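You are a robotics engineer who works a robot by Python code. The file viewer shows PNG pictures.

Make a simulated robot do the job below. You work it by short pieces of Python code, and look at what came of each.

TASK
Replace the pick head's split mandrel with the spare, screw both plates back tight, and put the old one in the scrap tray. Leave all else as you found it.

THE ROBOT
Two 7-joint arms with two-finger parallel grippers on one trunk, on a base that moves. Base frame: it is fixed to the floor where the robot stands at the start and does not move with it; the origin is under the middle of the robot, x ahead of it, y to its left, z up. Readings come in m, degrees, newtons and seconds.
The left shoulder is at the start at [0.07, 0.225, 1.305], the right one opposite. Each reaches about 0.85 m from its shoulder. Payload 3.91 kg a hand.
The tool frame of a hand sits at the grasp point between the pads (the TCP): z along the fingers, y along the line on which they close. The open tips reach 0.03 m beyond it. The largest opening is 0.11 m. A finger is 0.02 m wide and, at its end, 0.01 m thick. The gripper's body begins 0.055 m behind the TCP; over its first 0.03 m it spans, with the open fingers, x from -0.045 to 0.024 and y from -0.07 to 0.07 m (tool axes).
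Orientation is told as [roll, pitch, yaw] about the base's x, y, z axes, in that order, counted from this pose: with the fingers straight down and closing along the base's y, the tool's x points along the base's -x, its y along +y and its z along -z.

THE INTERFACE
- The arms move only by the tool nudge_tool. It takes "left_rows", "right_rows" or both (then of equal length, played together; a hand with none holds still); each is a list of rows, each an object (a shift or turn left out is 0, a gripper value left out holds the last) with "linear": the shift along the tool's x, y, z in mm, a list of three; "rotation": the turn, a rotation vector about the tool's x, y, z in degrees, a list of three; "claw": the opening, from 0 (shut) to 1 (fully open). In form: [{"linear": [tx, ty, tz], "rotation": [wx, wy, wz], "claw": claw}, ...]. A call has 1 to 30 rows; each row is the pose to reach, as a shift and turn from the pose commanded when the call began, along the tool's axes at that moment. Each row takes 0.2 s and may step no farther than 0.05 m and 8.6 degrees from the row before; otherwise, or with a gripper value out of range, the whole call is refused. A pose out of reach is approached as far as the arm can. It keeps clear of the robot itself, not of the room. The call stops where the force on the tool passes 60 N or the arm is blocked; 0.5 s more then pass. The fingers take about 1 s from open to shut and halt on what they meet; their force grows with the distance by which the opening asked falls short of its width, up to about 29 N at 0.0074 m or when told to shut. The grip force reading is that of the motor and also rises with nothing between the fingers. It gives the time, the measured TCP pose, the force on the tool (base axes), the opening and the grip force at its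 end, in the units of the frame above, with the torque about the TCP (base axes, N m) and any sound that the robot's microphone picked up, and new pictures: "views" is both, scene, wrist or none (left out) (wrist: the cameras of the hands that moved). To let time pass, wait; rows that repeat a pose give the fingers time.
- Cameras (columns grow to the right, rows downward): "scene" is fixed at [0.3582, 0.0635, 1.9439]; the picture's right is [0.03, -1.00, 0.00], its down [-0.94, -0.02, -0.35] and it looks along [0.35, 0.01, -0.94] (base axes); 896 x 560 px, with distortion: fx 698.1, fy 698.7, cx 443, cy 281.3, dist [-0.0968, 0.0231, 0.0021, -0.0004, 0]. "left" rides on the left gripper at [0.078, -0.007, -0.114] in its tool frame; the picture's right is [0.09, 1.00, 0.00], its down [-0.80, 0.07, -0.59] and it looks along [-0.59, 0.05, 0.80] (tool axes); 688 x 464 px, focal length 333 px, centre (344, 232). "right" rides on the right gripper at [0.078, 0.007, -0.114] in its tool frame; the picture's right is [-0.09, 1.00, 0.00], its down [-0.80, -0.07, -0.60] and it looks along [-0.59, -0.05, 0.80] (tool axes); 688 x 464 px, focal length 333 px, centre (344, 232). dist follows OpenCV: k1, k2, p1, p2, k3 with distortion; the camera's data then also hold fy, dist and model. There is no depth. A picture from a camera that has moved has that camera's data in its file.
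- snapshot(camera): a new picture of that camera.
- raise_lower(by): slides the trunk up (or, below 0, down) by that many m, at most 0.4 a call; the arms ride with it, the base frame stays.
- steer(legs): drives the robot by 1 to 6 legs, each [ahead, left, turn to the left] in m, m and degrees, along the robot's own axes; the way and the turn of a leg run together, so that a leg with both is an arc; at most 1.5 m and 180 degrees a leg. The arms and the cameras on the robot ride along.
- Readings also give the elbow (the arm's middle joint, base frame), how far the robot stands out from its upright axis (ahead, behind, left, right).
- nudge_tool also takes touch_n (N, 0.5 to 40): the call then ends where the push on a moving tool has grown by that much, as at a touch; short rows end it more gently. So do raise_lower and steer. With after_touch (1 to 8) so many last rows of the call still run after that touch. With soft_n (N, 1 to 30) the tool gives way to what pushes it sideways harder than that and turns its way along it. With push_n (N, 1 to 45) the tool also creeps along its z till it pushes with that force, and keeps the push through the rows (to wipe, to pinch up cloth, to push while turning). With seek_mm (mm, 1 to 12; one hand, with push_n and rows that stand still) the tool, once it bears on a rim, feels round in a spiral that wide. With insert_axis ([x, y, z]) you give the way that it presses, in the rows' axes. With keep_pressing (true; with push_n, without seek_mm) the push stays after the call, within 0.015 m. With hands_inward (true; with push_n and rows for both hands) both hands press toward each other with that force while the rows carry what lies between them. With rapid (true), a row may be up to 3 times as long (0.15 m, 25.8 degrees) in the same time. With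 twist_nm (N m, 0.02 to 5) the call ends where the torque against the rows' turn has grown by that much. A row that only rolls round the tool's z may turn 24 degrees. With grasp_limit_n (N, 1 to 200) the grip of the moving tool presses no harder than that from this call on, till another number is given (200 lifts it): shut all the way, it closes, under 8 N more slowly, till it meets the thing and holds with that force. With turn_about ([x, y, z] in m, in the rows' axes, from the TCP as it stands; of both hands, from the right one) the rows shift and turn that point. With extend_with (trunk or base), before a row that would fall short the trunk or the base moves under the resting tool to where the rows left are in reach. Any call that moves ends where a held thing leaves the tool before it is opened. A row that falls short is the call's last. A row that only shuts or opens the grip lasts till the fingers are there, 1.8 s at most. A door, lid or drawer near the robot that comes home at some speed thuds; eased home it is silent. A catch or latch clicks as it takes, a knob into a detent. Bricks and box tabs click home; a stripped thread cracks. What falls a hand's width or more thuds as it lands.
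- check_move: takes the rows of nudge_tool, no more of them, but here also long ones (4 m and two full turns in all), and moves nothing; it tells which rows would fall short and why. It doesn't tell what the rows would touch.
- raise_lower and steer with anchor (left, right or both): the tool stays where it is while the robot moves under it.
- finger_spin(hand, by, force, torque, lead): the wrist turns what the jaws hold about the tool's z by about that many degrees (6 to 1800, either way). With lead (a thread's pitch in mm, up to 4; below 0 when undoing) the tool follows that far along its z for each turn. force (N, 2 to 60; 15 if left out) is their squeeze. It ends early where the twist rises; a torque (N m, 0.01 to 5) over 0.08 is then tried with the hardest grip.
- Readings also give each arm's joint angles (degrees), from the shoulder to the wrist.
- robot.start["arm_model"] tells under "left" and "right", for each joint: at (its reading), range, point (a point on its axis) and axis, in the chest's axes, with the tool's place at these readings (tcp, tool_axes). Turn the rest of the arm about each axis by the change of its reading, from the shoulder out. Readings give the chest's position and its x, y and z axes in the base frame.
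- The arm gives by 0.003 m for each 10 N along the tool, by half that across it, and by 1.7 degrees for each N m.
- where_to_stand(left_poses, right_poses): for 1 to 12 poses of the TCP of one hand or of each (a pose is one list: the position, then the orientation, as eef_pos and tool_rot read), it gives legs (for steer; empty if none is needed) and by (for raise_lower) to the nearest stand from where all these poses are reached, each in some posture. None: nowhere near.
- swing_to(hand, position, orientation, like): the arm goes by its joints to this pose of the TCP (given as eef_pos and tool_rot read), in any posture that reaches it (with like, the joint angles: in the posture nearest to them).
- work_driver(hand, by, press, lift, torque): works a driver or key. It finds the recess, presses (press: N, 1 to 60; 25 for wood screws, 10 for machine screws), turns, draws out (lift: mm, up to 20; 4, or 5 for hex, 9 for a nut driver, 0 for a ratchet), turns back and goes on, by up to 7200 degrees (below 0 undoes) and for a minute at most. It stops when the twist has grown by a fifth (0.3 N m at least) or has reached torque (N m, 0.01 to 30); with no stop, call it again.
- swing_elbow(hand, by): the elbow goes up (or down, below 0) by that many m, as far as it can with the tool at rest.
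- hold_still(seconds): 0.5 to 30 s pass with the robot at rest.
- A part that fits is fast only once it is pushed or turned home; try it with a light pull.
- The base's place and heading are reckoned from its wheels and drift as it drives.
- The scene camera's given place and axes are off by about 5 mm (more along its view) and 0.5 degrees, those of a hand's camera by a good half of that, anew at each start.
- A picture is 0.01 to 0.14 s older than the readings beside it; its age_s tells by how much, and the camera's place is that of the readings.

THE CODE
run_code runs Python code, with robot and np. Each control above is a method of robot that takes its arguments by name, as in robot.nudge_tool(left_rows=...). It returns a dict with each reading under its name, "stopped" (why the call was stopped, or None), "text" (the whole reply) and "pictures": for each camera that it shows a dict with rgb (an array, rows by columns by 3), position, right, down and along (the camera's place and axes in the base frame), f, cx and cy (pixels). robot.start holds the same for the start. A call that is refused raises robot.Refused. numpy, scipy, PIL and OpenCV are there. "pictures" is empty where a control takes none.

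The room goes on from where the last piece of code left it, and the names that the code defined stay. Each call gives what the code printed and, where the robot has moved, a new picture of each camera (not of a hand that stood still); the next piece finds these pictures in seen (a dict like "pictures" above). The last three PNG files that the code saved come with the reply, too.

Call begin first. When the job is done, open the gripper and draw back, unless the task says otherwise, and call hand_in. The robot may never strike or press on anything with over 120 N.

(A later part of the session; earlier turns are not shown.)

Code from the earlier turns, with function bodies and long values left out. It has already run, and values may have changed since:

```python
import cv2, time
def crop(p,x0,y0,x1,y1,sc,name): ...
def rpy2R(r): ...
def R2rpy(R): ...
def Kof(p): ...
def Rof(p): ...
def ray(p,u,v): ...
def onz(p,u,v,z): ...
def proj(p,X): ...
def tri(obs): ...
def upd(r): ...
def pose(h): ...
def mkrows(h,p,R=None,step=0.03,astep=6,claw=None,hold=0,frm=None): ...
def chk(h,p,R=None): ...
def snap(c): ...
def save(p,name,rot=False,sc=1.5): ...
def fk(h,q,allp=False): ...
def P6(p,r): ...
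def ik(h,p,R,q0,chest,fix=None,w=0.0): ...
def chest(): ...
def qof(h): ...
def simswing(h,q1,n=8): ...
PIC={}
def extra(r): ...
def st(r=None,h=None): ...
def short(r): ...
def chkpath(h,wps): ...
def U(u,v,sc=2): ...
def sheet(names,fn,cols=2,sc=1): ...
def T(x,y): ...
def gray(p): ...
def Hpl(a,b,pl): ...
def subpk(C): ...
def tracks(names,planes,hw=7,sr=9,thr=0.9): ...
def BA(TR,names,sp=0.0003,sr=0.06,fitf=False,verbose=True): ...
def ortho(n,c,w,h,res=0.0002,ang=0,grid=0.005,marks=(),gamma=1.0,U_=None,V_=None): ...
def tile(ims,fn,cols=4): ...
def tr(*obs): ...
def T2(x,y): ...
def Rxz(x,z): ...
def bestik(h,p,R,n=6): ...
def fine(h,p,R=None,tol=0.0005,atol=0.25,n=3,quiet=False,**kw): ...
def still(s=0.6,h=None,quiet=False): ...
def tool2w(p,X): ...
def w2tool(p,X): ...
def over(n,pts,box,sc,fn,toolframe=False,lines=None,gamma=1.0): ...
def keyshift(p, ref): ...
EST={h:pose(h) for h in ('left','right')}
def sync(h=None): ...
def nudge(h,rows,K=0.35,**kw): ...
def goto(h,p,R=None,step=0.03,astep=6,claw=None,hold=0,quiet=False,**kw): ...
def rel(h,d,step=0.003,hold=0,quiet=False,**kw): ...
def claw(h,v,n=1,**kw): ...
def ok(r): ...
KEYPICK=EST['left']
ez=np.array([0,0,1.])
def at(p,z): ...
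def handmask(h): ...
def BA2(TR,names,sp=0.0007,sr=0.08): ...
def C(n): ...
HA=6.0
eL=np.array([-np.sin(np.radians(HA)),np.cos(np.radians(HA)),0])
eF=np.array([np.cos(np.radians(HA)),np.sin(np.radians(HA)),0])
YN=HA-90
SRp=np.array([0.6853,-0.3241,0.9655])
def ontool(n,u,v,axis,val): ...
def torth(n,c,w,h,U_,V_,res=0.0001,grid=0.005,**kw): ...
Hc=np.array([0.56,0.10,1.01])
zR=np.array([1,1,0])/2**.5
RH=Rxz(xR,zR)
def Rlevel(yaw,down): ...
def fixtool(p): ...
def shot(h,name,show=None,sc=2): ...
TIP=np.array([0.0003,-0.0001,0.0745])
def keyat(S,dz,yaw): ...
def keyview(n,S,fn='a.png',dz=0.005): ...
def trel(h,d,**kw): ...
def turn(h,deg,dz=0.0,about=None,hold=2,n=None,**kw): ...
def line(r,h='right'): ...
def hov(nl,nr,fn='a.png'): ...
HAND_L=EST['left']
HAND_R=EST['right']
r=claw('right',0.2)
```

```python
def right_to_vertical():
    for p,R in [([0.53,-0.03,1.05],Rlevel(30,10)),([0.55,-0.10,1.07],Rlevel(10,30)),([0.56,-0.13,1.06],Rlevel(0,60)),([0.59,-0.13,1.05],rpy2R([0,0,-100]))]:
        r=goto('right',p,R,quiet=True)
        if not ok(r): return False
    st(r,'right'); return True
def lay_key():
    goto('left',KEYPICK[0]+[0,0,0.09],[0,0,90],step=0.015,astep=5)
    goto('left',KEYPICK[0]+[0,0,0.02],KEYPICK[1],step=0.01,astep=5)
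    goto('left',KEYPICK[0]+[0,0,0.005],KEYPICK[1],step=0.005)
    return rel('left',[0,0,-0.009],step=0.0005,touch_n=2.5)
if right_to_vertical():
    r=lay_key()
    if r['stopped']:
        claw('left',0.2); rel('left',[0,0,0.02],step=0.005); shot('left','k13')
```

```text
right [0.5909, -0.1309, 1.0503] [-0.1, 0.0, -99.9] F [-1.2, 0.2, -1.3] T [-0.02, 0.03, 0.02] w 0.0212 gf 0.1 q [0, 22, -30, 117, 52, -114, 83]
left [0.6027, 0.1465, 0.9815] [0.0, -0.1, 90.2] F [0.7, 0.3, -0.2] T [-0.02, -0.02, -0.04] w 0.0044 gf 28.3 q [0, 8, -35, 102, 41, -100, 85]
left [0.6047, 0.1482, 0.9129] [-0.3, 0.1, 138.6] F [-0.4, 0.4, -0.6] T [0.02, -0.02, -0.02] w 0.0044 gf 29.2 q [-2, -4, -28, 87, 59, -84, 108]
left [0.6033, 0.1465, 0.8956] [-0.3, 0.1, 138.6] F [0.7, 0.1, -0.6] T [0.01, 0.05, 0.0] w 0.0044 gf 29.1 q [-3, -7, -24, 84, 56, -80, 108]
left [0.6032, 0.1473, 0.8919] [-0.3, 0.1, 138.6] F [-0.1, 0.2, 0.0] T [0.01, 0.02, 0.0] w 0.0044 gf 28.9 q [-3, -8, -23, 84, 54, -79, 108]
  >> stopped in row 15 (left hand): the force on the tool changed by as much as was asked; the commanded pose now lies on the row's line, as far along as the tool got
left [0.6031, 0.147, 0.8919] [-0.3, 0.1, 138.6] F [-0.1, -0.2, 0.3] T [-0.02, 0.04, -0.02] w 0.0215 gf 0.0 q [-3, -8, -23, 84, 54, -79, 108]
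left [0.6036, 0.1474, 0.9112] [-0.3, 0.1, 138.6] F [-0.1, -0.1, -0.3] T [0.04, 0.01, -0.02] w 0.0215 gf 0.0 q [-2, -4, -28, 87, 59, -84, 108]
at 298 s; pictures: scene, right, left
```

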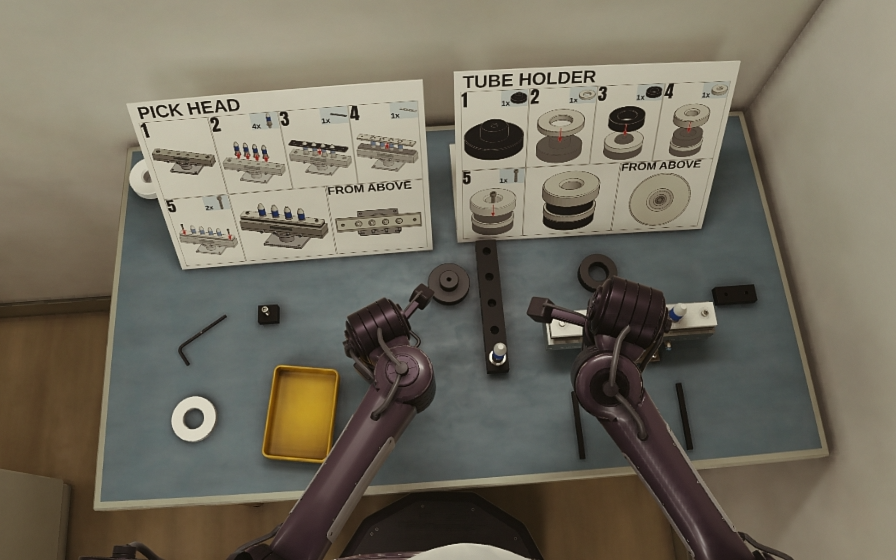

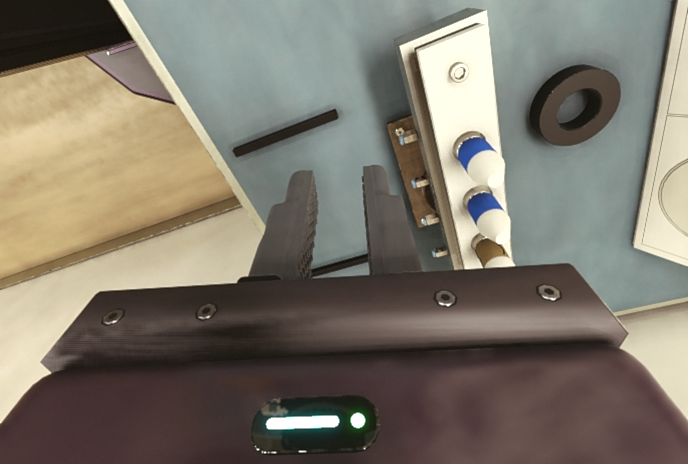

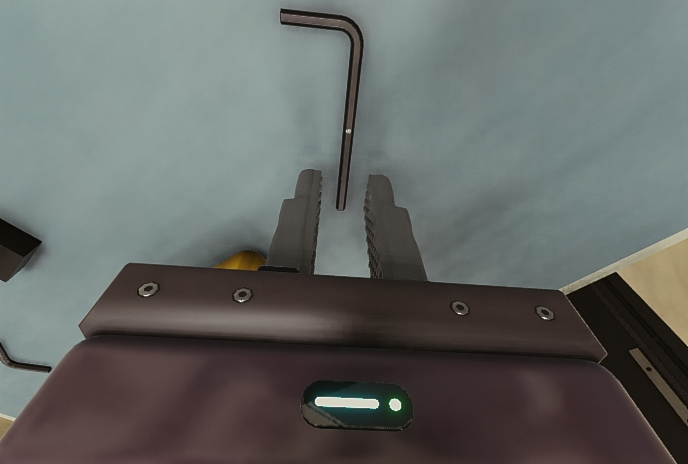

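```python
goto('left',[0.60,0.18,0.97],[0,0,110]); goto('left',[0.58,0.32,1.0],[0,0,70])
B1=np.array([0.7486,-0.3983,0.875]);B2=np.array([0.7524,-0.4343,0.875])
print(tr(('g4',*T(277,743)),('g5',*T(1029,799)),('h0',*U(943,786))),tr(('g4',*T(278,707)),('g5',*T(1026,756)),('h0',*U(1006,774))))
goto('right',[0.60,-0.33,1.05],[0,0,YN]); goto('right',[0.70,-0.39,1.04],[0,0,YN])
print(chkpath('right',[(at(B1,1.0),[0,0,YN]),(at(B1,0.92),[0,0,YN]),(at(B2,0.92),[0,0,YN]),(at(B2,0.905),[0,0,YN])]))
goto('right',at(B1,1.0),[0,0,YN]); r=goto('right',at(B1,0.95),[0,0,YN],step=0.015); print(r['stands out'],r['robot x, y, heading'])
still(0.5,quiet=True); shot('right','b0')
r=goto('right',at(B2,0.935),[0,0,YN],step=0.01,touch_n=5); print(r['stands out'],r['robot x, y, heading'])
still(0.5,quiet=True); shot('right','b1')
tile([ortho(n,(B1+B2)/2,0.09,0.05,0.00012,ang=HA,gamma=0.45) for n in ('b0','b1','g4','g5')],'a.png',2)
```

```text
left [0.5996, 0.1805, 0.9693] [0.3, 0.2, 110.1] F [-0.3, -0.4, 0.2] T [-0.02, -0.02, -0.01] w 0.0215 gf 0.1 q [-2, 8, -32, 102, 50, -98, 92]
left [0.5796, 0.3211, 0.9989] [0.1, -0.2, 69.9] F [-0.2, 0.3, -0.2] T [-0.01, -0.02, -0.01] w 0.0215 gf 0.2 q [-13, 7, -3, 113, 32, -101, 43]
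(array([ 0.7481, -0.3965,  0.8762]), [0.48, 0.31, 0.35]) (array([ 0.7515, -0.432 ,  0.8768]), [0.18, 0.28, 0.3])
right [0.6004, -0.3304, 1.0526] [0.0, -0.1, -84.0] F [0.6, -0.2, 0.1] T [-0.03, 0.0, -0.02] w 0.0212 gf 0.1 q [-5, 16, 8, 109, 47, -113, 32]
right [0.6996, -0.3881, 1.0394] [0.0, -0.1, -84.0] F [0.2, 0.7, -0.4] T [-0.01, -0.02, 0.01] w 0.0212 gf 0.0 q [17, 15, 12, 82, 41, -106, 27]
every row is in reach
right [0.7498, -0.3974, 0.9988] [0.0, -0.1, -84.0] F [0.2, -0.2, 0.6] T [-0.02, 0.0, -0.01] w 0.0212 gf 0.0 q [28, 12, 16, 62, 38, -93, 27]
right [0.7504, -0.3986, 0.951] [0.0, -0.1, -84.0] F [0.2, -0.4, -0.2] T [-0.01, 0.01, 0.02] w 0.0212 gf 0.0 q [30, 9, 22, 53, 34, -84, 27]
[0.599, 0.265, 0.315, 0.503] [0.2058, 0.0475, -0.0]
right [0.7519, -0.4332, 0.9349] [0.0, -0.1, -84.0] F [0.2, -1.0, -0.6] T [-0.01, 0.04, 0.05] w 0.0212 gf 0.0 q [35, 12, 27, 43, 29, -78, 27]
[0.6, 0.265, 0.315, 0.538] [0.2058, 0.0475, -0.0]
at 311 s; pictures: scene, right, left, a.png
```

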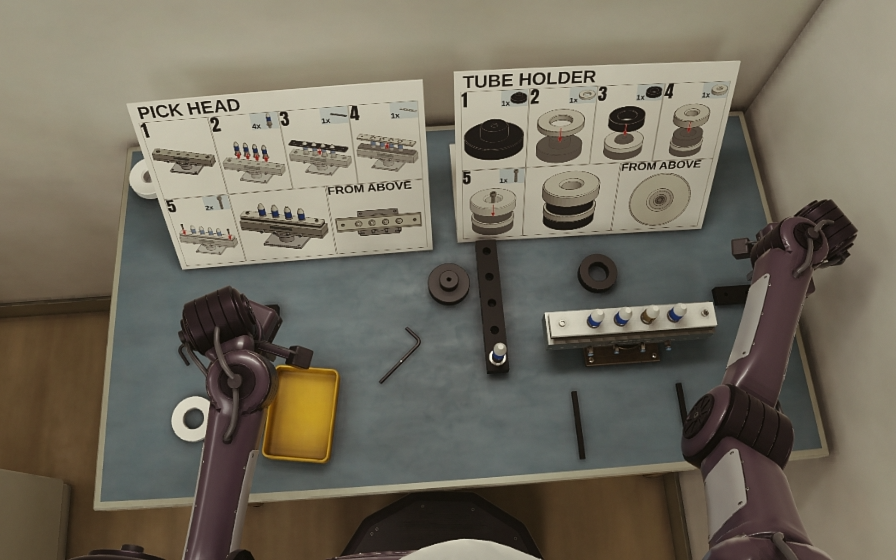

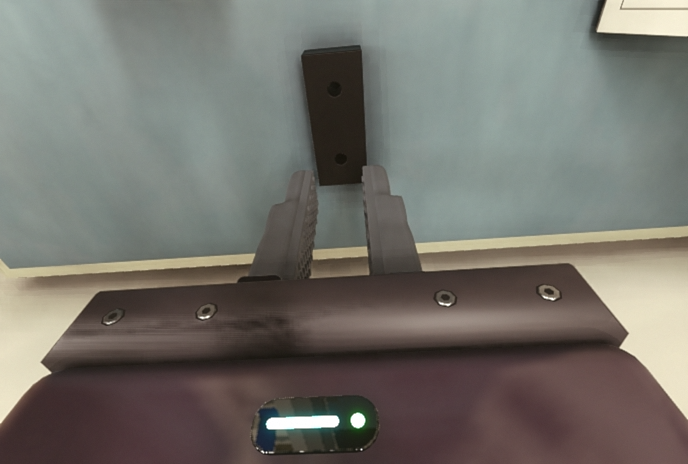

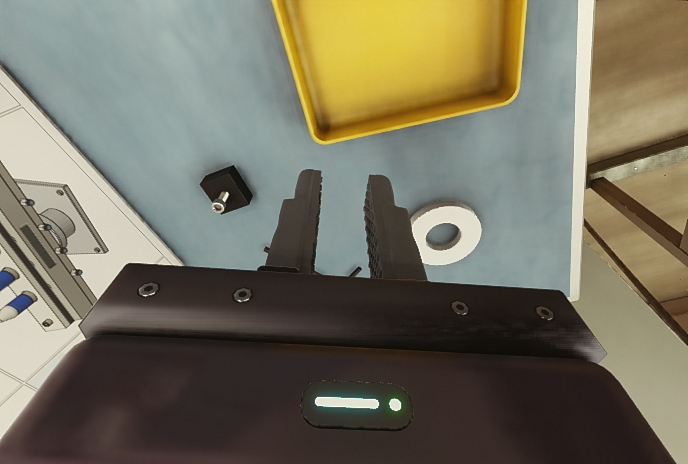

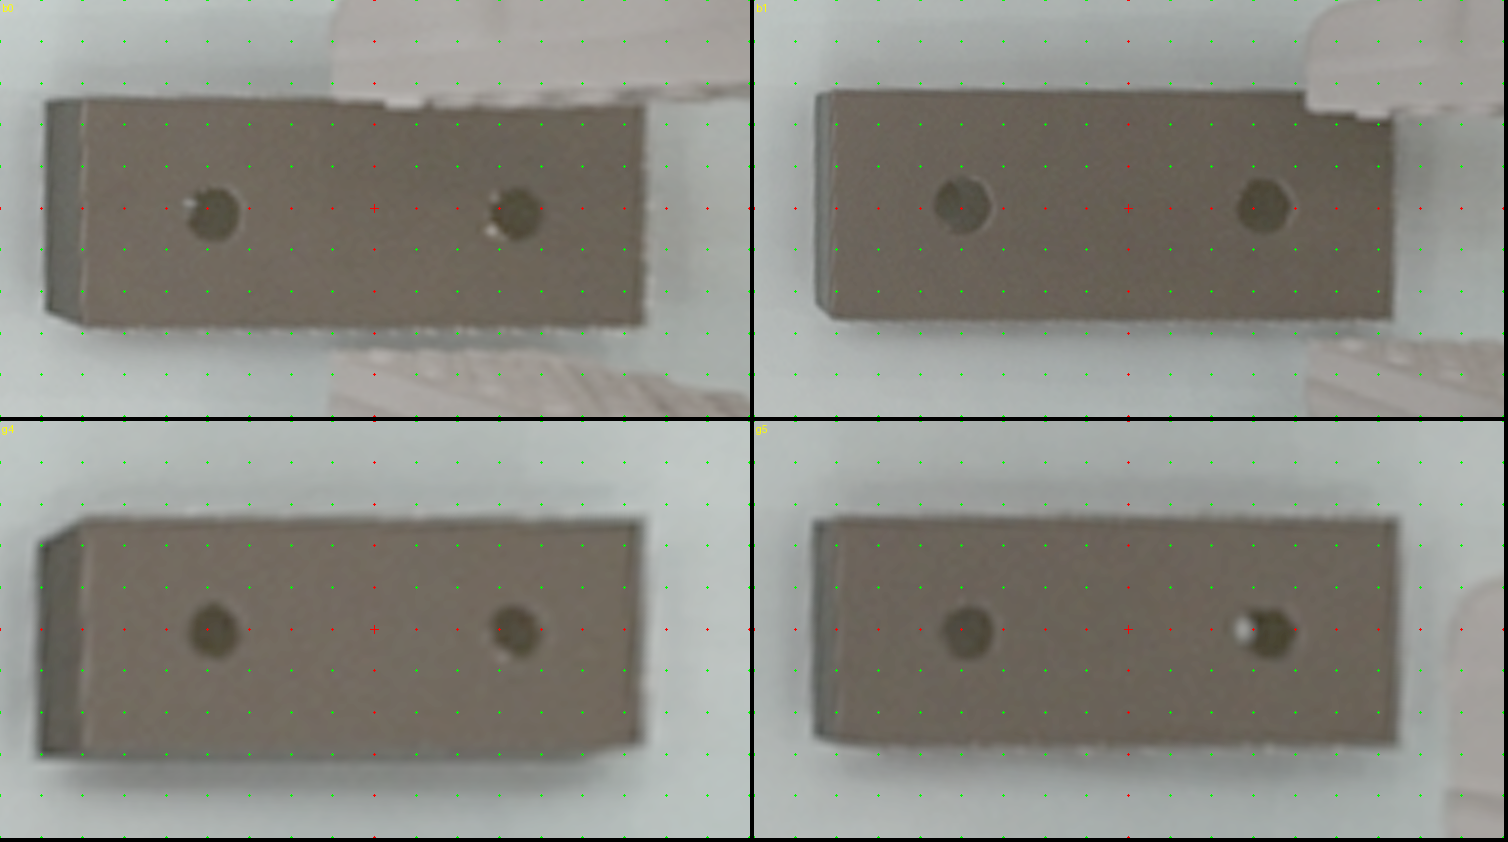

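```python
B1=np.array([0.7482,-0.397,0.876]);B2=np.array([0.7519,-0.4329,0.876])
goto('right',at(B1,1.0),[0,0,YN]); goto('right',at(SRp-0.03*eL,1.015),[0,0,-100]); goto('right',at(SRp,1.002),[0,0,-120],step=0.01,claw=0.18)
goto('right',at(SRp,0.994),[0,0,-120],step=0.004)
r=rel('right',[0,0,-0.008],step=0.0005,touch_n=3)
still(0.5,'right'); shot('right','s0')
print(EST['right'][0],PIC['s0']['tcp'])
torth('s0',[0,0,0.024],0.04,0.03,[0,1,0],[1,0,0],res=0.00005,marks=[(0,0,0.005)]).save('a.png')
```

```text
right [0.748, -0.3967, 1.0002] [0.1, 0.3, -84.0] F [0.1, 0.1, -0.5] T [0.03, 0.02, 0.0] w 0.0212 gf 0.1 q [28, 11, 16, 63, 38, -94, 26]
right [0.6883, -0.3556, 1.0149] [0.1, 0.1, -99.9] F [-0.2, -0.2, -0.9] T [-0.01, 0.0, 0.0] w 0.0212 gf 0.1 q [14, 13, 7, 83, 52, -104, 39]
right [0.6842, -0.3254, 1.0027] [-0.1, 0.0, -120.2] F [-0.6, -0.4, 0.4] T [0.0, 0.04, 0.01] w 0.0195 gf 0.2 q [13, 13, 1, 83, 62, -104, 55]
right [0.6849, -0.3233, 0.9948] [-0.1, 0.0, -120.1] F [0.2, -0.6, -0.2] T [-0.02, -0.01, 0.01] w 0.0195 gf 0.1 q [14, 12, 2, 82, 61, -102, 54]
right [0.685, -0.3238, 0.9892] [-0.1, 0.0, -120.1] F [1.1, 0.7, 0.9] T [0.02, -0.01, -0.02] w 0.0195 gf 0.1 q [14, 11, 3, 81, 61, -101, 54]
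  >> stopped in row 15 (right hand): the force on the tool changed by as much as was asked; the commanded pose now lies on the row's line, as far along as the tool got
right [0.6848, -0.3239, 0.9892] [-0.1, 0.0, -120.1] F [0.3, -0.5, 0.1] T [0.0, -0.02, -0.02] w 0.0195 gf 0.0 q [14, 11, 3, 81, 61, -101, 54]
[ 0.685  -0.3238  0.9892] [ 0.6834 -0.3237  0.9904]
at 320 s; pictures: scene, right, a.png
```

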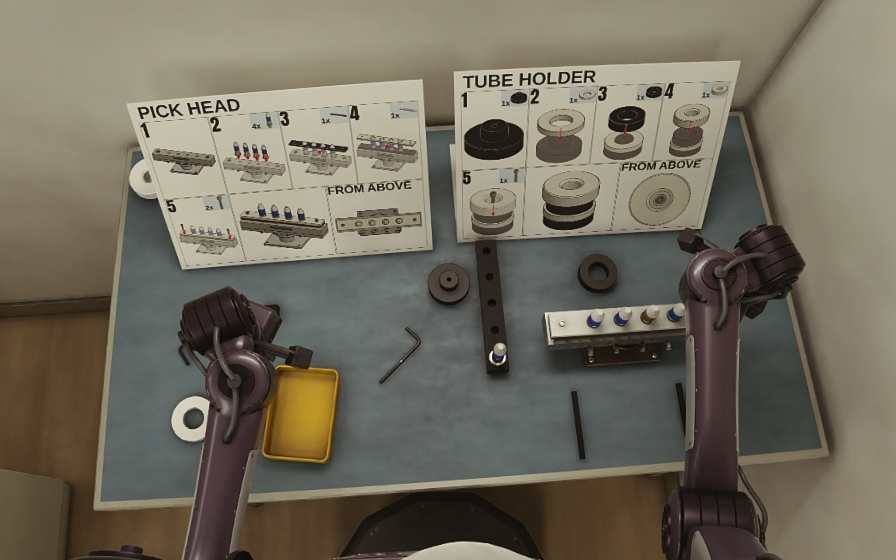

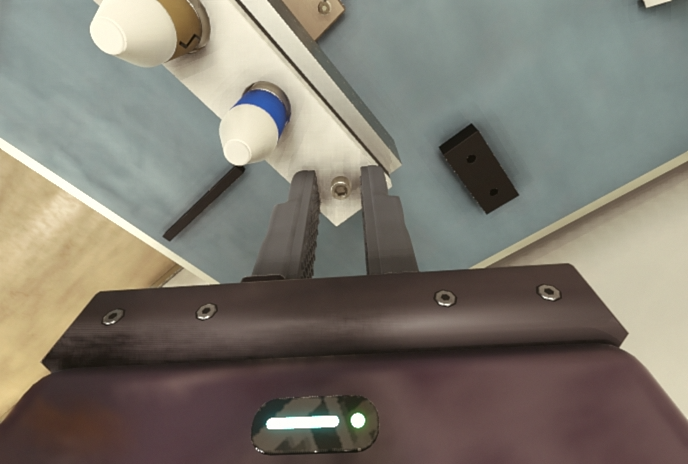

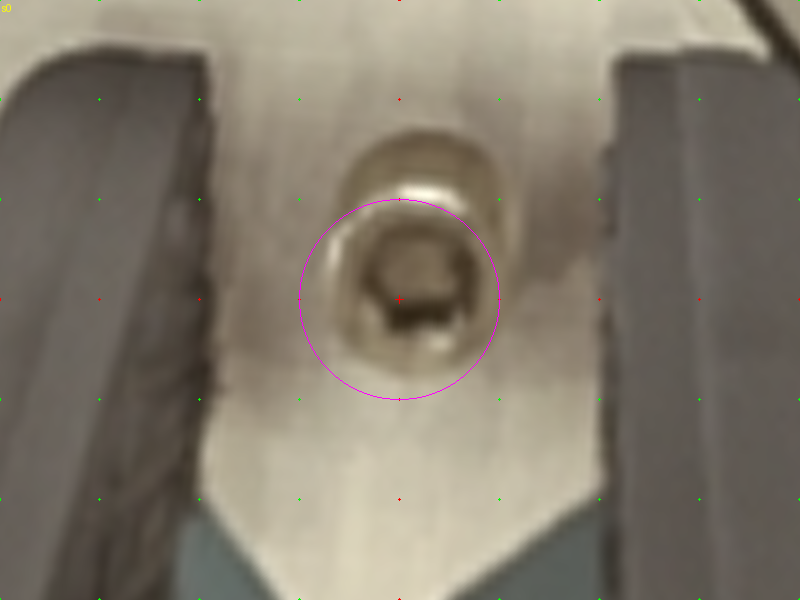

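```python
trel('right',[0.001,0.0008,-0.001],hold=1)
def spin(by,**kw):
    r=upd(robot.finger_spin(hand='right',by=by,**kw)); sync('right'); st(r,'right'); print('t',r['time_s']); return r
def headview(n,z=0.025,fn='a.png'):
    still(0.5,quiet=True); shot('right',n)
    im=torth(n,[0,0,z],0.04,0.04,[0,1,0],[1,0,0],res=0.00006,marks=[(0,0,0.005)])
    if fn: im.save(fn)
    return im
a=headview('s1',fn=None)
r=spin(-360,lead=-1.0,force=15)
b=headview('s2',fn=None); tile([a,b],'a.png')
```

```text
right [0.6856, -0.3232, 0.9903] [-0.1, 0.0, -120.1] F [-0.1, 0.5, 0.4] T [-0.02, 0.0, 0.0] w 0.0195 gf 0.0 q [14, 11, 3, 81, 61, -101, 54]
right [0.6861, -0.3243, 0.9892] [-0.5, -0.1, -119.1] F [-0.7, 0.3, -0.8] T [-0.01, -0.01, -0.01] w 0.0173 gf 0.0 q [12, 10, 6, 83, 50, -100, 62]
  >> fingers rolled: -360.0
  >> strokes: 5
t 366.0
at 367 s; pictures: scene, a.png
```

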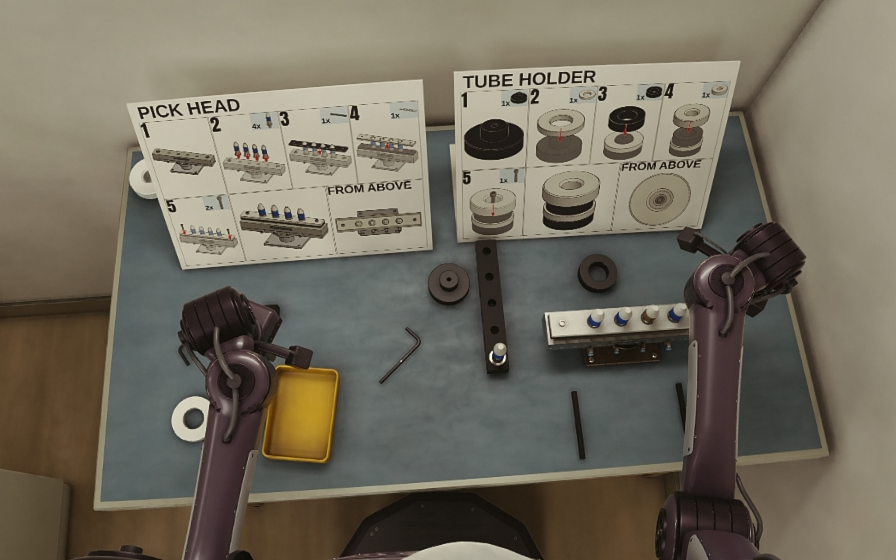

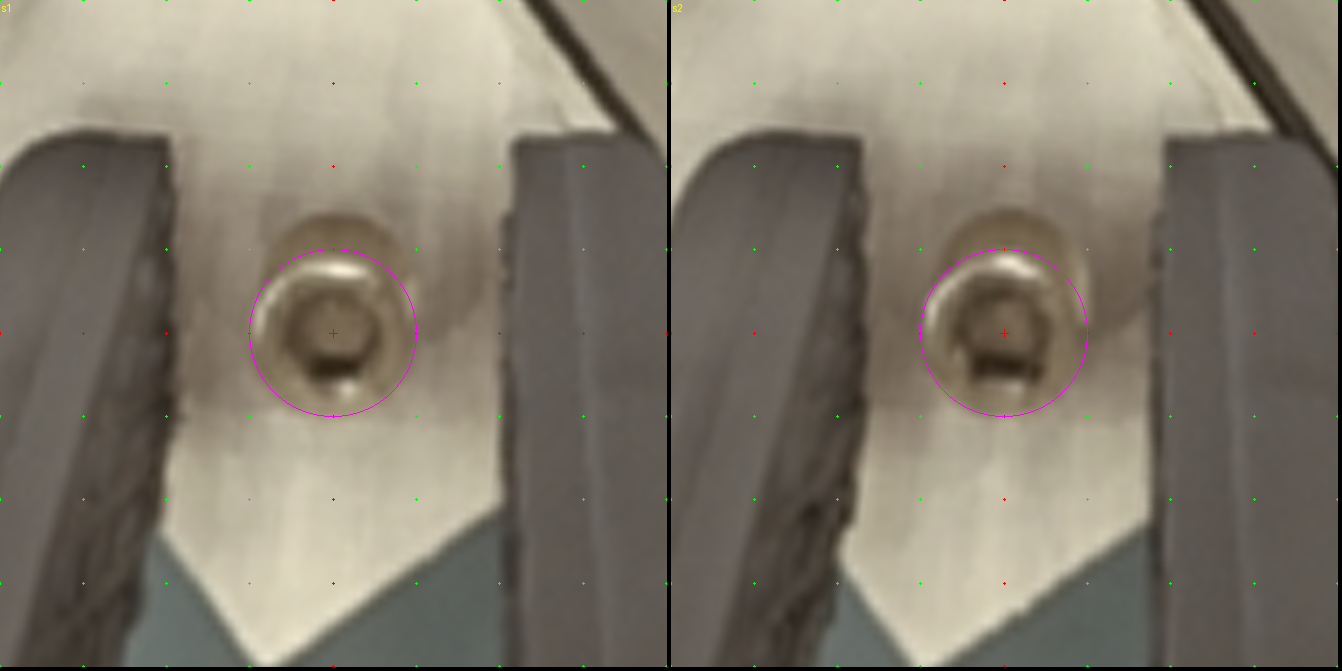

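```python
t0=time.time(); r=spin(-1440,lead=-1.0,force=15); print('real',time.time()-t0)
b=headview('s3'); print(PIC['s3']['tcp'],PIC['s2']['tcp'],PIC['s1']['tcp'])
```

```text
right [0.6856, -0.3235, 0.9925] [-1.4, 0.3, -67.3] F [0.4, 0.5, -0.3] T [0.01, -0.04, 0.0] w 0.0163 gf 0.0 q [10, 7, 12, 87, 25, -100, 30]
  >> fingers rolled: -590.0
  >> strokes: 7
t 430.1
real 28.944530725479126
[ 0.6871 -0.3238  0.9928] [ 0.686  -0.3247  0.9918] [ 0.6853 -0.3231  0.9904]
at 431 s; pictures: scene, right, a.png
```

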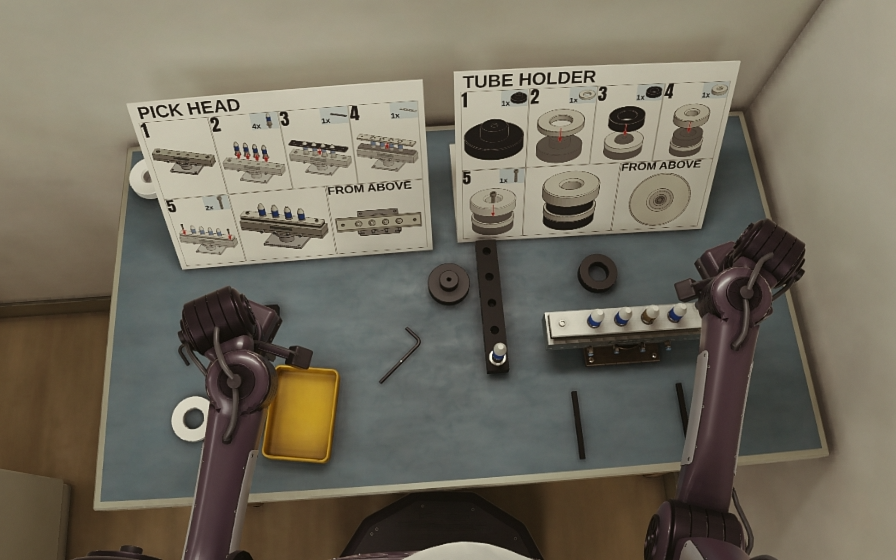

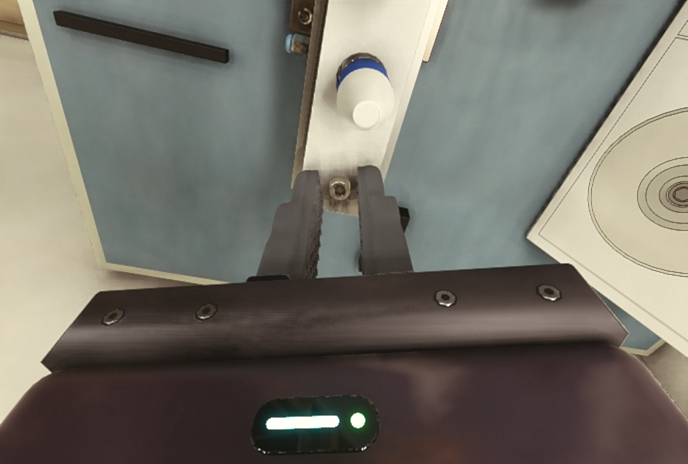

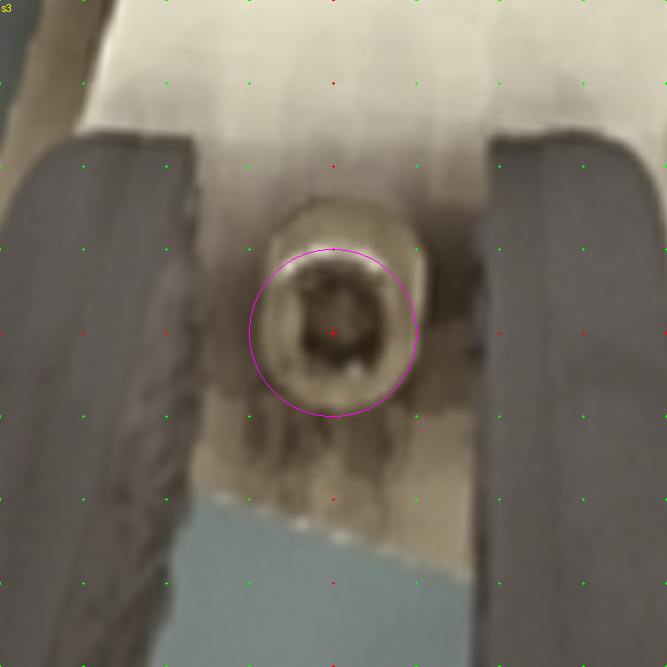

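```python
print(r['text'])
rel('right',[0,0,0.015],step=0.005)
goto('right',at(SRp+0.02*eF,1.008),[0,0,-174],step=0.01)
goto('right',at(SRp+0.036*eF,0.975),[0,0,-174],step=0.01)
still(0.5,quiet=True); shot('right','s4')
ortho('s4',at(SRp,0.9595),0.05,0.06,0.00008,U_=eL,V_=ez,grid=0.005).save('a.png')
```

```text
time_s: 430.1
left_eef_pos: [0.5796, 0.3195, 0.9995]
left_tool_rot: [0.1, -0.1, 69.9]
left_force: [0.4, 1.3, 0.3]
left_mean force: [-0.17, -0.18, 0.09]
left_wrist_torque: [0.01, 0.0, -0.01]
left_grip_width: 0.0215
left_gripper_force: 0.1
left_joint angles: [-13.3, 7.2, -3.5, 113.5, 32.3, -101.4, 43.0]
left_elbow: [0.2268, 0.3144, 1.1445]
right_eef_pos: [0.6856, -0.3235, 0.9925]
right_tool_rot: [-1.4, 0.3, -67.3]
right_force: [0.4, 0.5, -0.3]
right_mean force: [0.16, 0.11, -0.12]
right_wrist_torque: [0.01, -0.04, 0.0]
right_grip_width: 0.0163
right_gripper_force: 0.0
right_joint angles: [10.2, 7.1, 12.3, 86.6, 24.8, -100.1, 29.5]
right_elbow: [0.3503, -0.2128, 1.1539]
trunk travel left (down, up): [-0.937, 0.003]
robot x, y, heading: [0.2058, 0.0475, -0.0]
stands out: [0.54, 0.265, 0.316, 0.428]
chest position: [0.2125, 0.0521, 1.4417]
chest axes: [[1.0, 0.002, -0.0028], [-0.002, 1.0, 0.0004], [0.0028, -0.0004, 1.0]]
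stops so far: 1
fingers rolled: -590.0
strokes: 7
right [0.687, -0.3239, 1.0078] [-1.2, 0.4, -67.3] F [0.8, -0.2, -0.6] T [0.04, 0.01, -0.03] w 0.0163 gf 0.0 q [10, 8, 12, 88, 25, -102, 30]
right [0.7049, -0.3223, 1.0087] [0.0, 0.0, -173.9] F [-0.1, 0.0, 0.7] T [0.02, 0.0, 0.02] w 0.0163 gf 0.1 q [19, 14, -2, 77, 69, -105, 103]
right [0.7214, -0.3188, 0.975] [-0.1, -0.1, -173.7] F [0.0, 0.1, 0.9] T [-0.01, -0.04, 0.01] w 0.0163 gf 0.0 q [23, 6, 7, 68, 66, -93, 100]
at 438 s; pictures: scene, right, a.png
```

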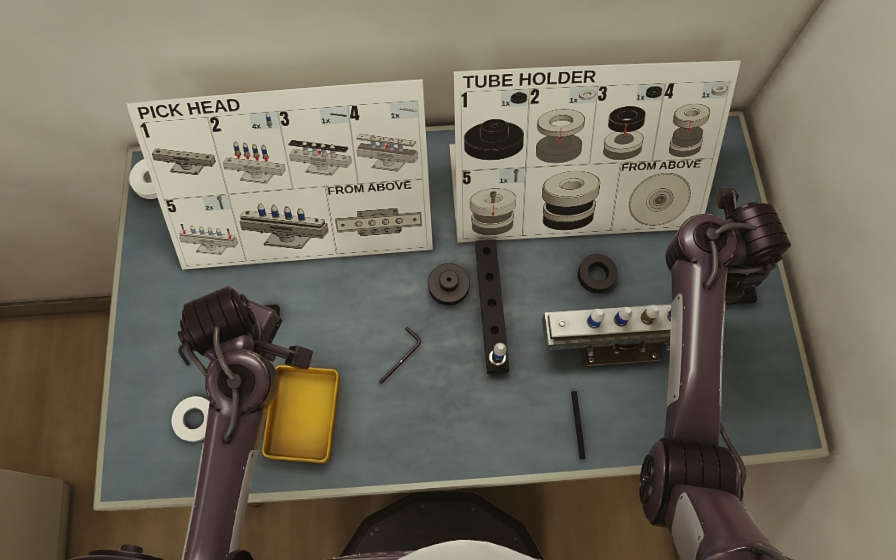

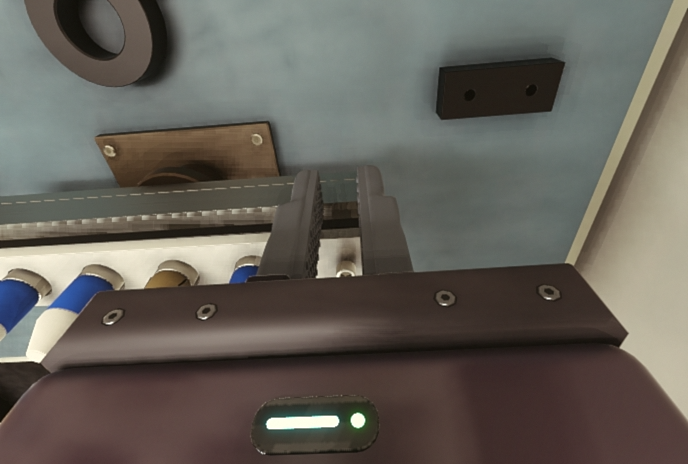

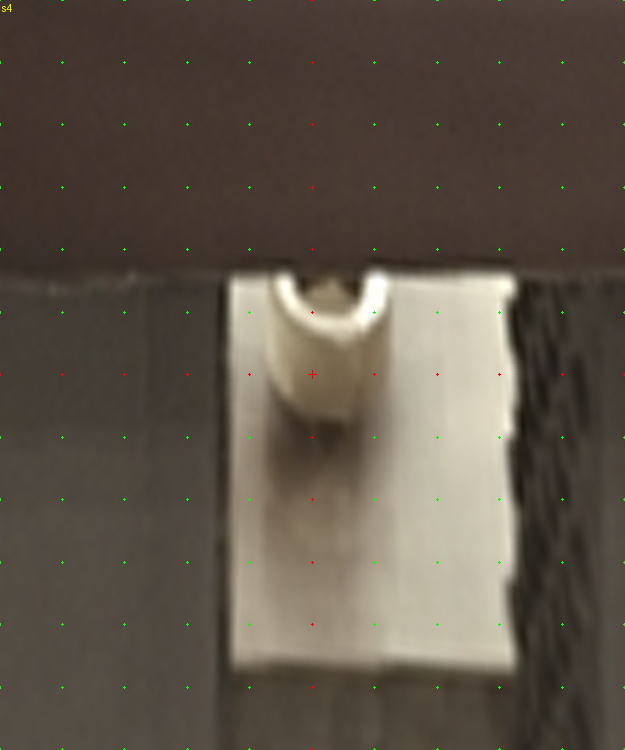

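```python
goto('right',at(SRp+0.036*eF,1.008),[0,0,-174],step=0.01)
goto('right',at(SRp,1.008),[0,0,-174],step=0.01)
goto('right',at(SRp,0.9912),[0,0,-174],step=0.004,touch_n=4)
a=headview('s5',fn=None)
r=claw('right',0.0,2,grasp_limit_n=20)
b=headview('s6',fn=None); ims=[a,b]
for i in range(4):
    r=turn('right',22.5,dz=0.00006,hold=3); line(r)
    ims.append(headview('s7%d'%i,fn=None))
tile([im.crop((160,160,500,500)) for im in ims],'a.png',3)
```

```text
right [0.7201, -0.3206, 1.0067] [0.0, 0.0, -174.2] F [0.5, -0.4, 0.2] T [-0.03, 0.01, -0.01] w 0.0163 gf 0.0 q [22, 13, -2, 73, 69, -103, 103]
right [0.6845, -0.3222, 1.0085] [0.0, 0.0, -174.2] F [0.1, -0.1, 0.2] T [-0.01, -0.01, -0.01] w 0.0163 gf 0.1 q [14, 15, -2, 83, 67, -106, 107]
right [0.6847, -0.326, 0.9915] [0.0, 0.0, -174.2] F [-0.3, 0.7, -1.2] T [0.01, 0.0, -0.02] w 0.0163 gf 0.2 q [14, 12, 2, 80, 66, -102, 104]
right [0.6864, -0.3236, 0.9917] [-0.2, 0.2, -173.8] F [-0.3, 1.7, -0.8] T [0.02, -0.01, 0.0] w 0.0089 gf 20.0 q [14, 12, 2, 80, 66, -102, 104]
yaw [-0.1, 0.3, -151.5] z 0.9918 F [-0.6, 1.8, 0.1] T [0.03, 0.02, -0.03] w 0.0089 
yaw [0.0, 0.1, -128.6] z 0.9919 F [-1.5, 2.7, 1.3] T [0.02, -0.02, 0.03] w 0.0089 
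yaw [0.0, 0.2, -106.6] z 0.9919 F [-0.1, 1.3, -0.3] T [0.06, -0.01, 0.02] w 0.009 
yaw [0.4, 0.1, -84.1] z 0.992 F [2.5, 1.9, -0.7] T [0.05, -0.03, 0.0] w 0.009
at 452 s; pictures: scene, right, a.png
```

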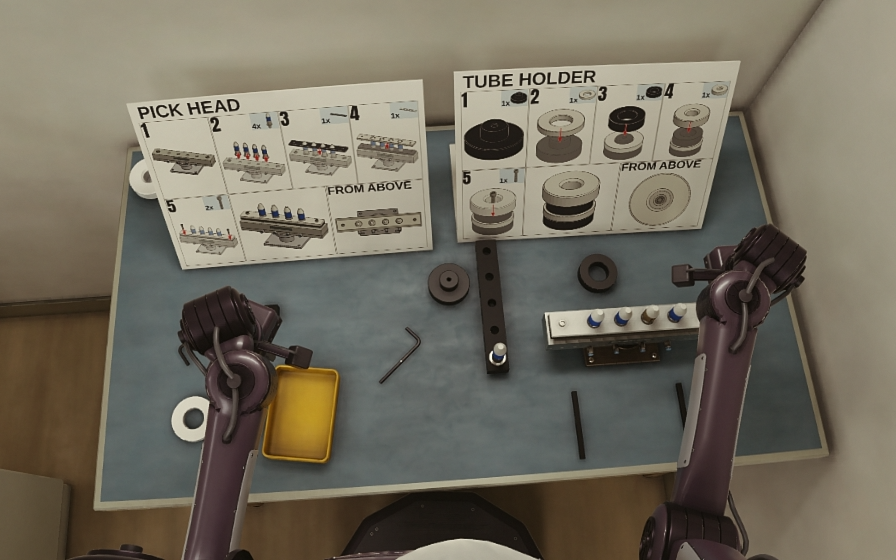

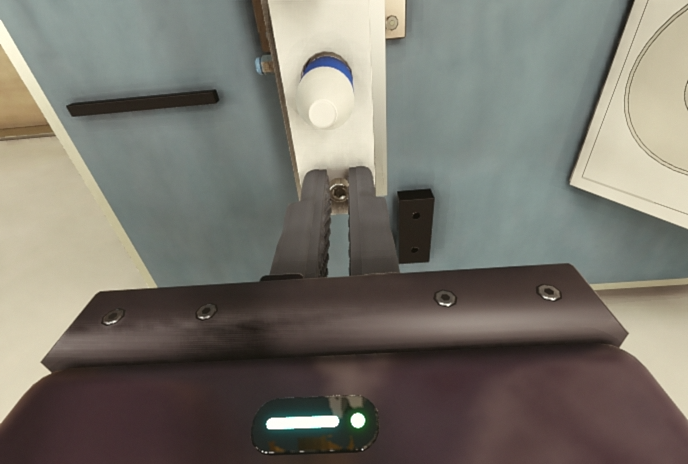

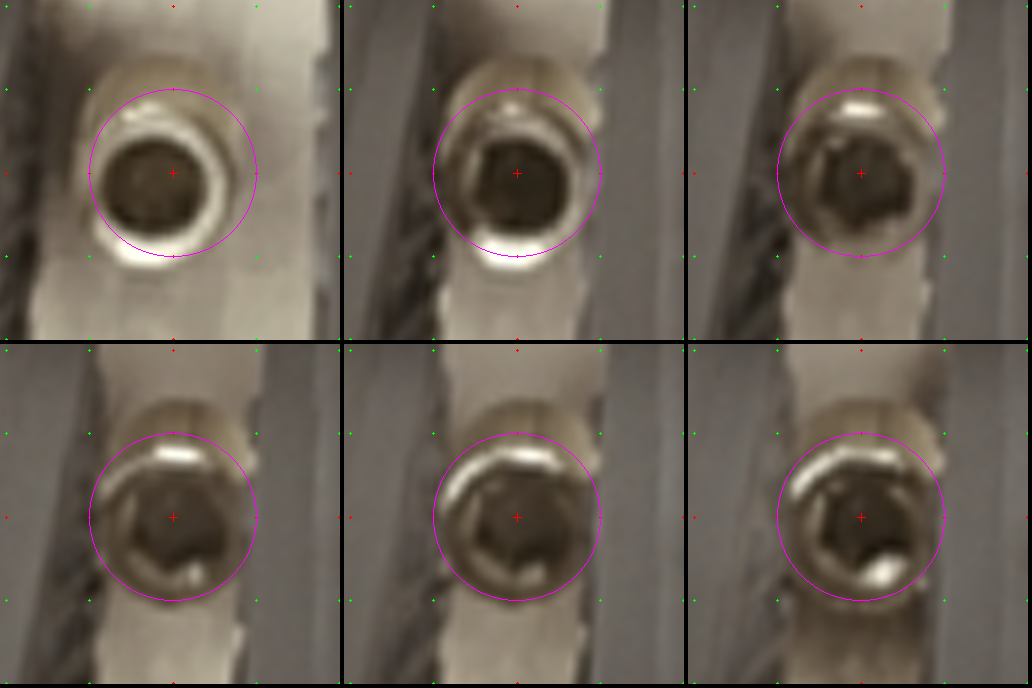

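```python
def roll(h,deg,dz=0.0,hold=0,**kw):
    n=max(1,int(np.ceil(abs(deg)/20)))
    rows=[{'linear':[0,0,0],'rotation':[0,0,-deg*i/n]} for i in range(1,n+1)]
    if dz: 
        n=max(1,int(np.ceil(abs(deg)/8.4))); rows=[{'linear':[0,0,-dz*1000*i/n],'rotation':[0,0,-deg*i/n]} for i in range(1,n+1)]
    rows+=[dict(rows[-1]) for _ in range(hold)]
    return nudge(h,rows,K=0,**kw)
def grip(v,h='right',**kw): return nudge(h,[{'claw':float(v)}],K=0,**kw)
def yawnow(h='right'):
    y=R2rpy(EST[h][1])[2]; return y-360 if y>90 else y
def mF(r,h='right'): return np.array(r.get(h+'_mean force',r[h+'_force']))
def zmove(dz,hold=3,h='right',**kw):
    d=EST[h][1].T@np.array([0,0,dz])*1000; row={'linear':[float(x) for x in d]}
    return nudge(h,[dict(row) for _ in range(hold+1)],K=0,**kw)
TOT={'R':90+360+590+90,'L':90}
def undo(which,nst,y0=-178,y1=-72):
    for k in range(nst):
        r=grip(0.165)
        r=roll('right',y0-yawnow())
        if not ok(r): st(r,'right'); return None
        r=grip(0.0,grasp_limit_n=20); w=r['right_grip_width']
        r=roll('right',y1-y0,dz=(y1-y0)/360*0.001,hold=3); TOT[which]+=y1-y0
        if not ok(r): st(r,'right'); return None
        F0=mF(r); T=r['right_wrist_torque'][2]
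        r=zmove(0.002); F1=mF(r)
        print(TOT[which],'w',w,'z',r['right_eef_pos'][2],round(EST['right'][0][2],4),'F',F0,'Tz',T,'pull',round(F1[2],1),r['right_tool_rot'])
        if F1[2]>-1.8:
            r=zmove(0.002); F2=mF(r); print('  more',F2)
            if F2[2]>-2.5: return True
            zmove(-0.002,hold=0)
        zmove(-0.002,hold=0)
        # ease the sideways load
        d=np.clip(np.r_[F0[:2],0]*0.00008,-0.0003,0.0003); nudge('right',[{'linear':[float(x) for x in EST['right'][1].T@d*1000]}],K=0)
    return False
t0=time.time(); print(undo('R',8),time.time()-t0)
headview('s8')
```

```text
1236 w 0.0091 z 0.992 0.9941 F [-0.69  1.49  0.03] Tz 0.02 pull -4.6 [0.2, 0.0, -71.9]
1342 w 0.0089 z 0.992 0.9944 F [-0.83  2.33 -0.02] Tz 0.0 pull -4.1 [0.0, 0.0, -71.7]
1448 w 0.0087 z 0.992 0.9947 F [-0.91  1.61  0.41] Tz -0.02 pull -4.4 [0.1, 0.1, -71.7]
1554 w 0.0093 z 0.9935 0.995 F [-0.93  1.02  0.05] Tz -0.02 pull -4.5 [0.2, 0.0, -71.9]
1660 w 0.0091 z 0.9941 0.9953 F [-0.86  0.68  0.18] Tz 0.01 pull -4.5 [0.1, 0.2, -72.2]
1766 w 0.0088 z 0.994 0.9956 F [-0.13  1.15  0.19] Tz 0.02 pull -4.6 [0.0, -0.1, -71.7]
1872 w 0.009 z 0.9959 0.9959 F [ 0.56 -0.51  0.32] Tz 0.01 pull -0.2 [0.0, -0.4, -71.8]
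  more [ 0.03 -0.15 -0.09]
True 30.780322551727295
at 514 s; pictures: scene, right, a.png
```

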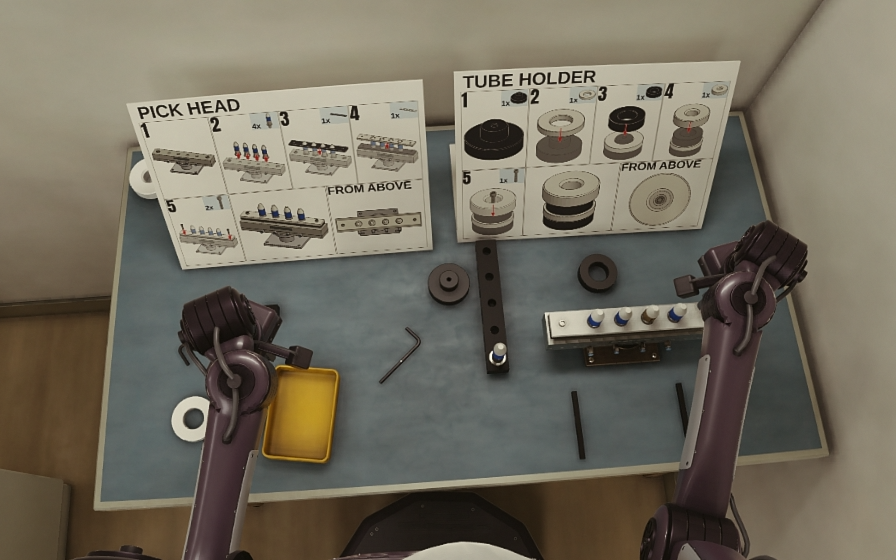

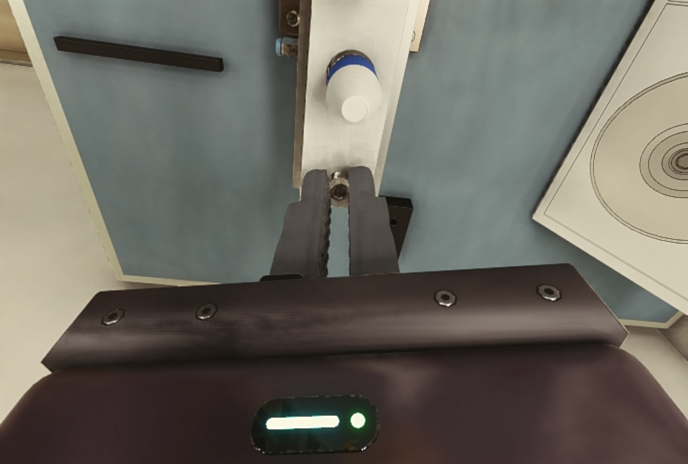

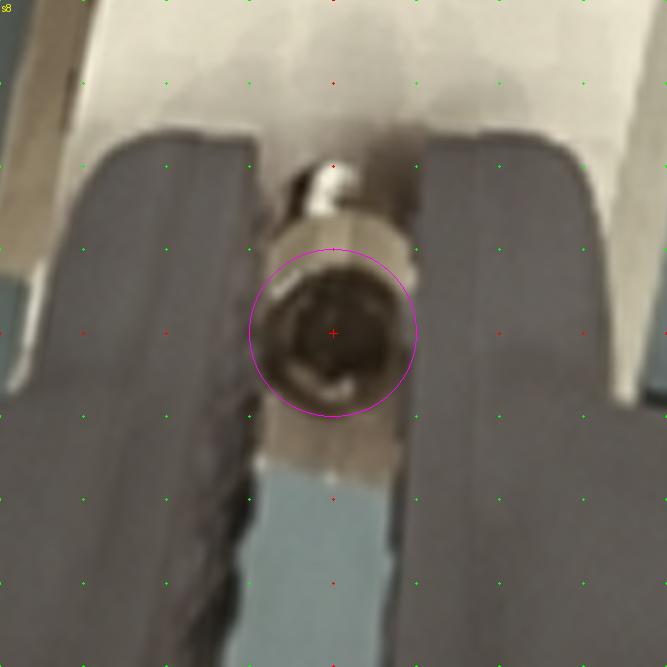

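```python
ZFREE_R=EST['right'][0][2]-0.004; print(ZFREE_R,EST['right'][0]); SRxy=EST['right'][0].copy()
r=rel('right',[0,0,0.03],step=0.002,touch_n=5)
goto('right',EST['right'][0],[0,0,YN])
still(0.5,quiet=True); shot('right','s9')
a=torth('s9',[0,0,0.04],0.03,0.06,[0,1,0],[0,0,-1],res=0.00008)
b=over('s9',[[0,0,z] for z in np.arange(0.025,0.0651,0.005)],(315,140,365,210),11,None,True,gamma=0.7)
tile([a,b],'a.png')
```

```text
0.9938503172989166 [ 0.6855 -0.3235  0.9979]
right [0.6867, -0.3234, 1.0285] [0.0, -0.3, -71.8] F [0.2, -0.6, -0.3] T [0.01, 0.0, 0.01] w 0.009 gf 15.6 q [10, 8, 13, 92, 21, -104, 37]
right [0.6851, -0.323, 1.0282] [0.3, -0.2, -84.0] F [0.5, 0.8, 0.1] T [-0.01, 0.04, -0.02] w 0.009 gf 16.0 q [10, 9, 11, 92, 26, -104, 46]
at 519 s; pictures: scene, right, a.png
```

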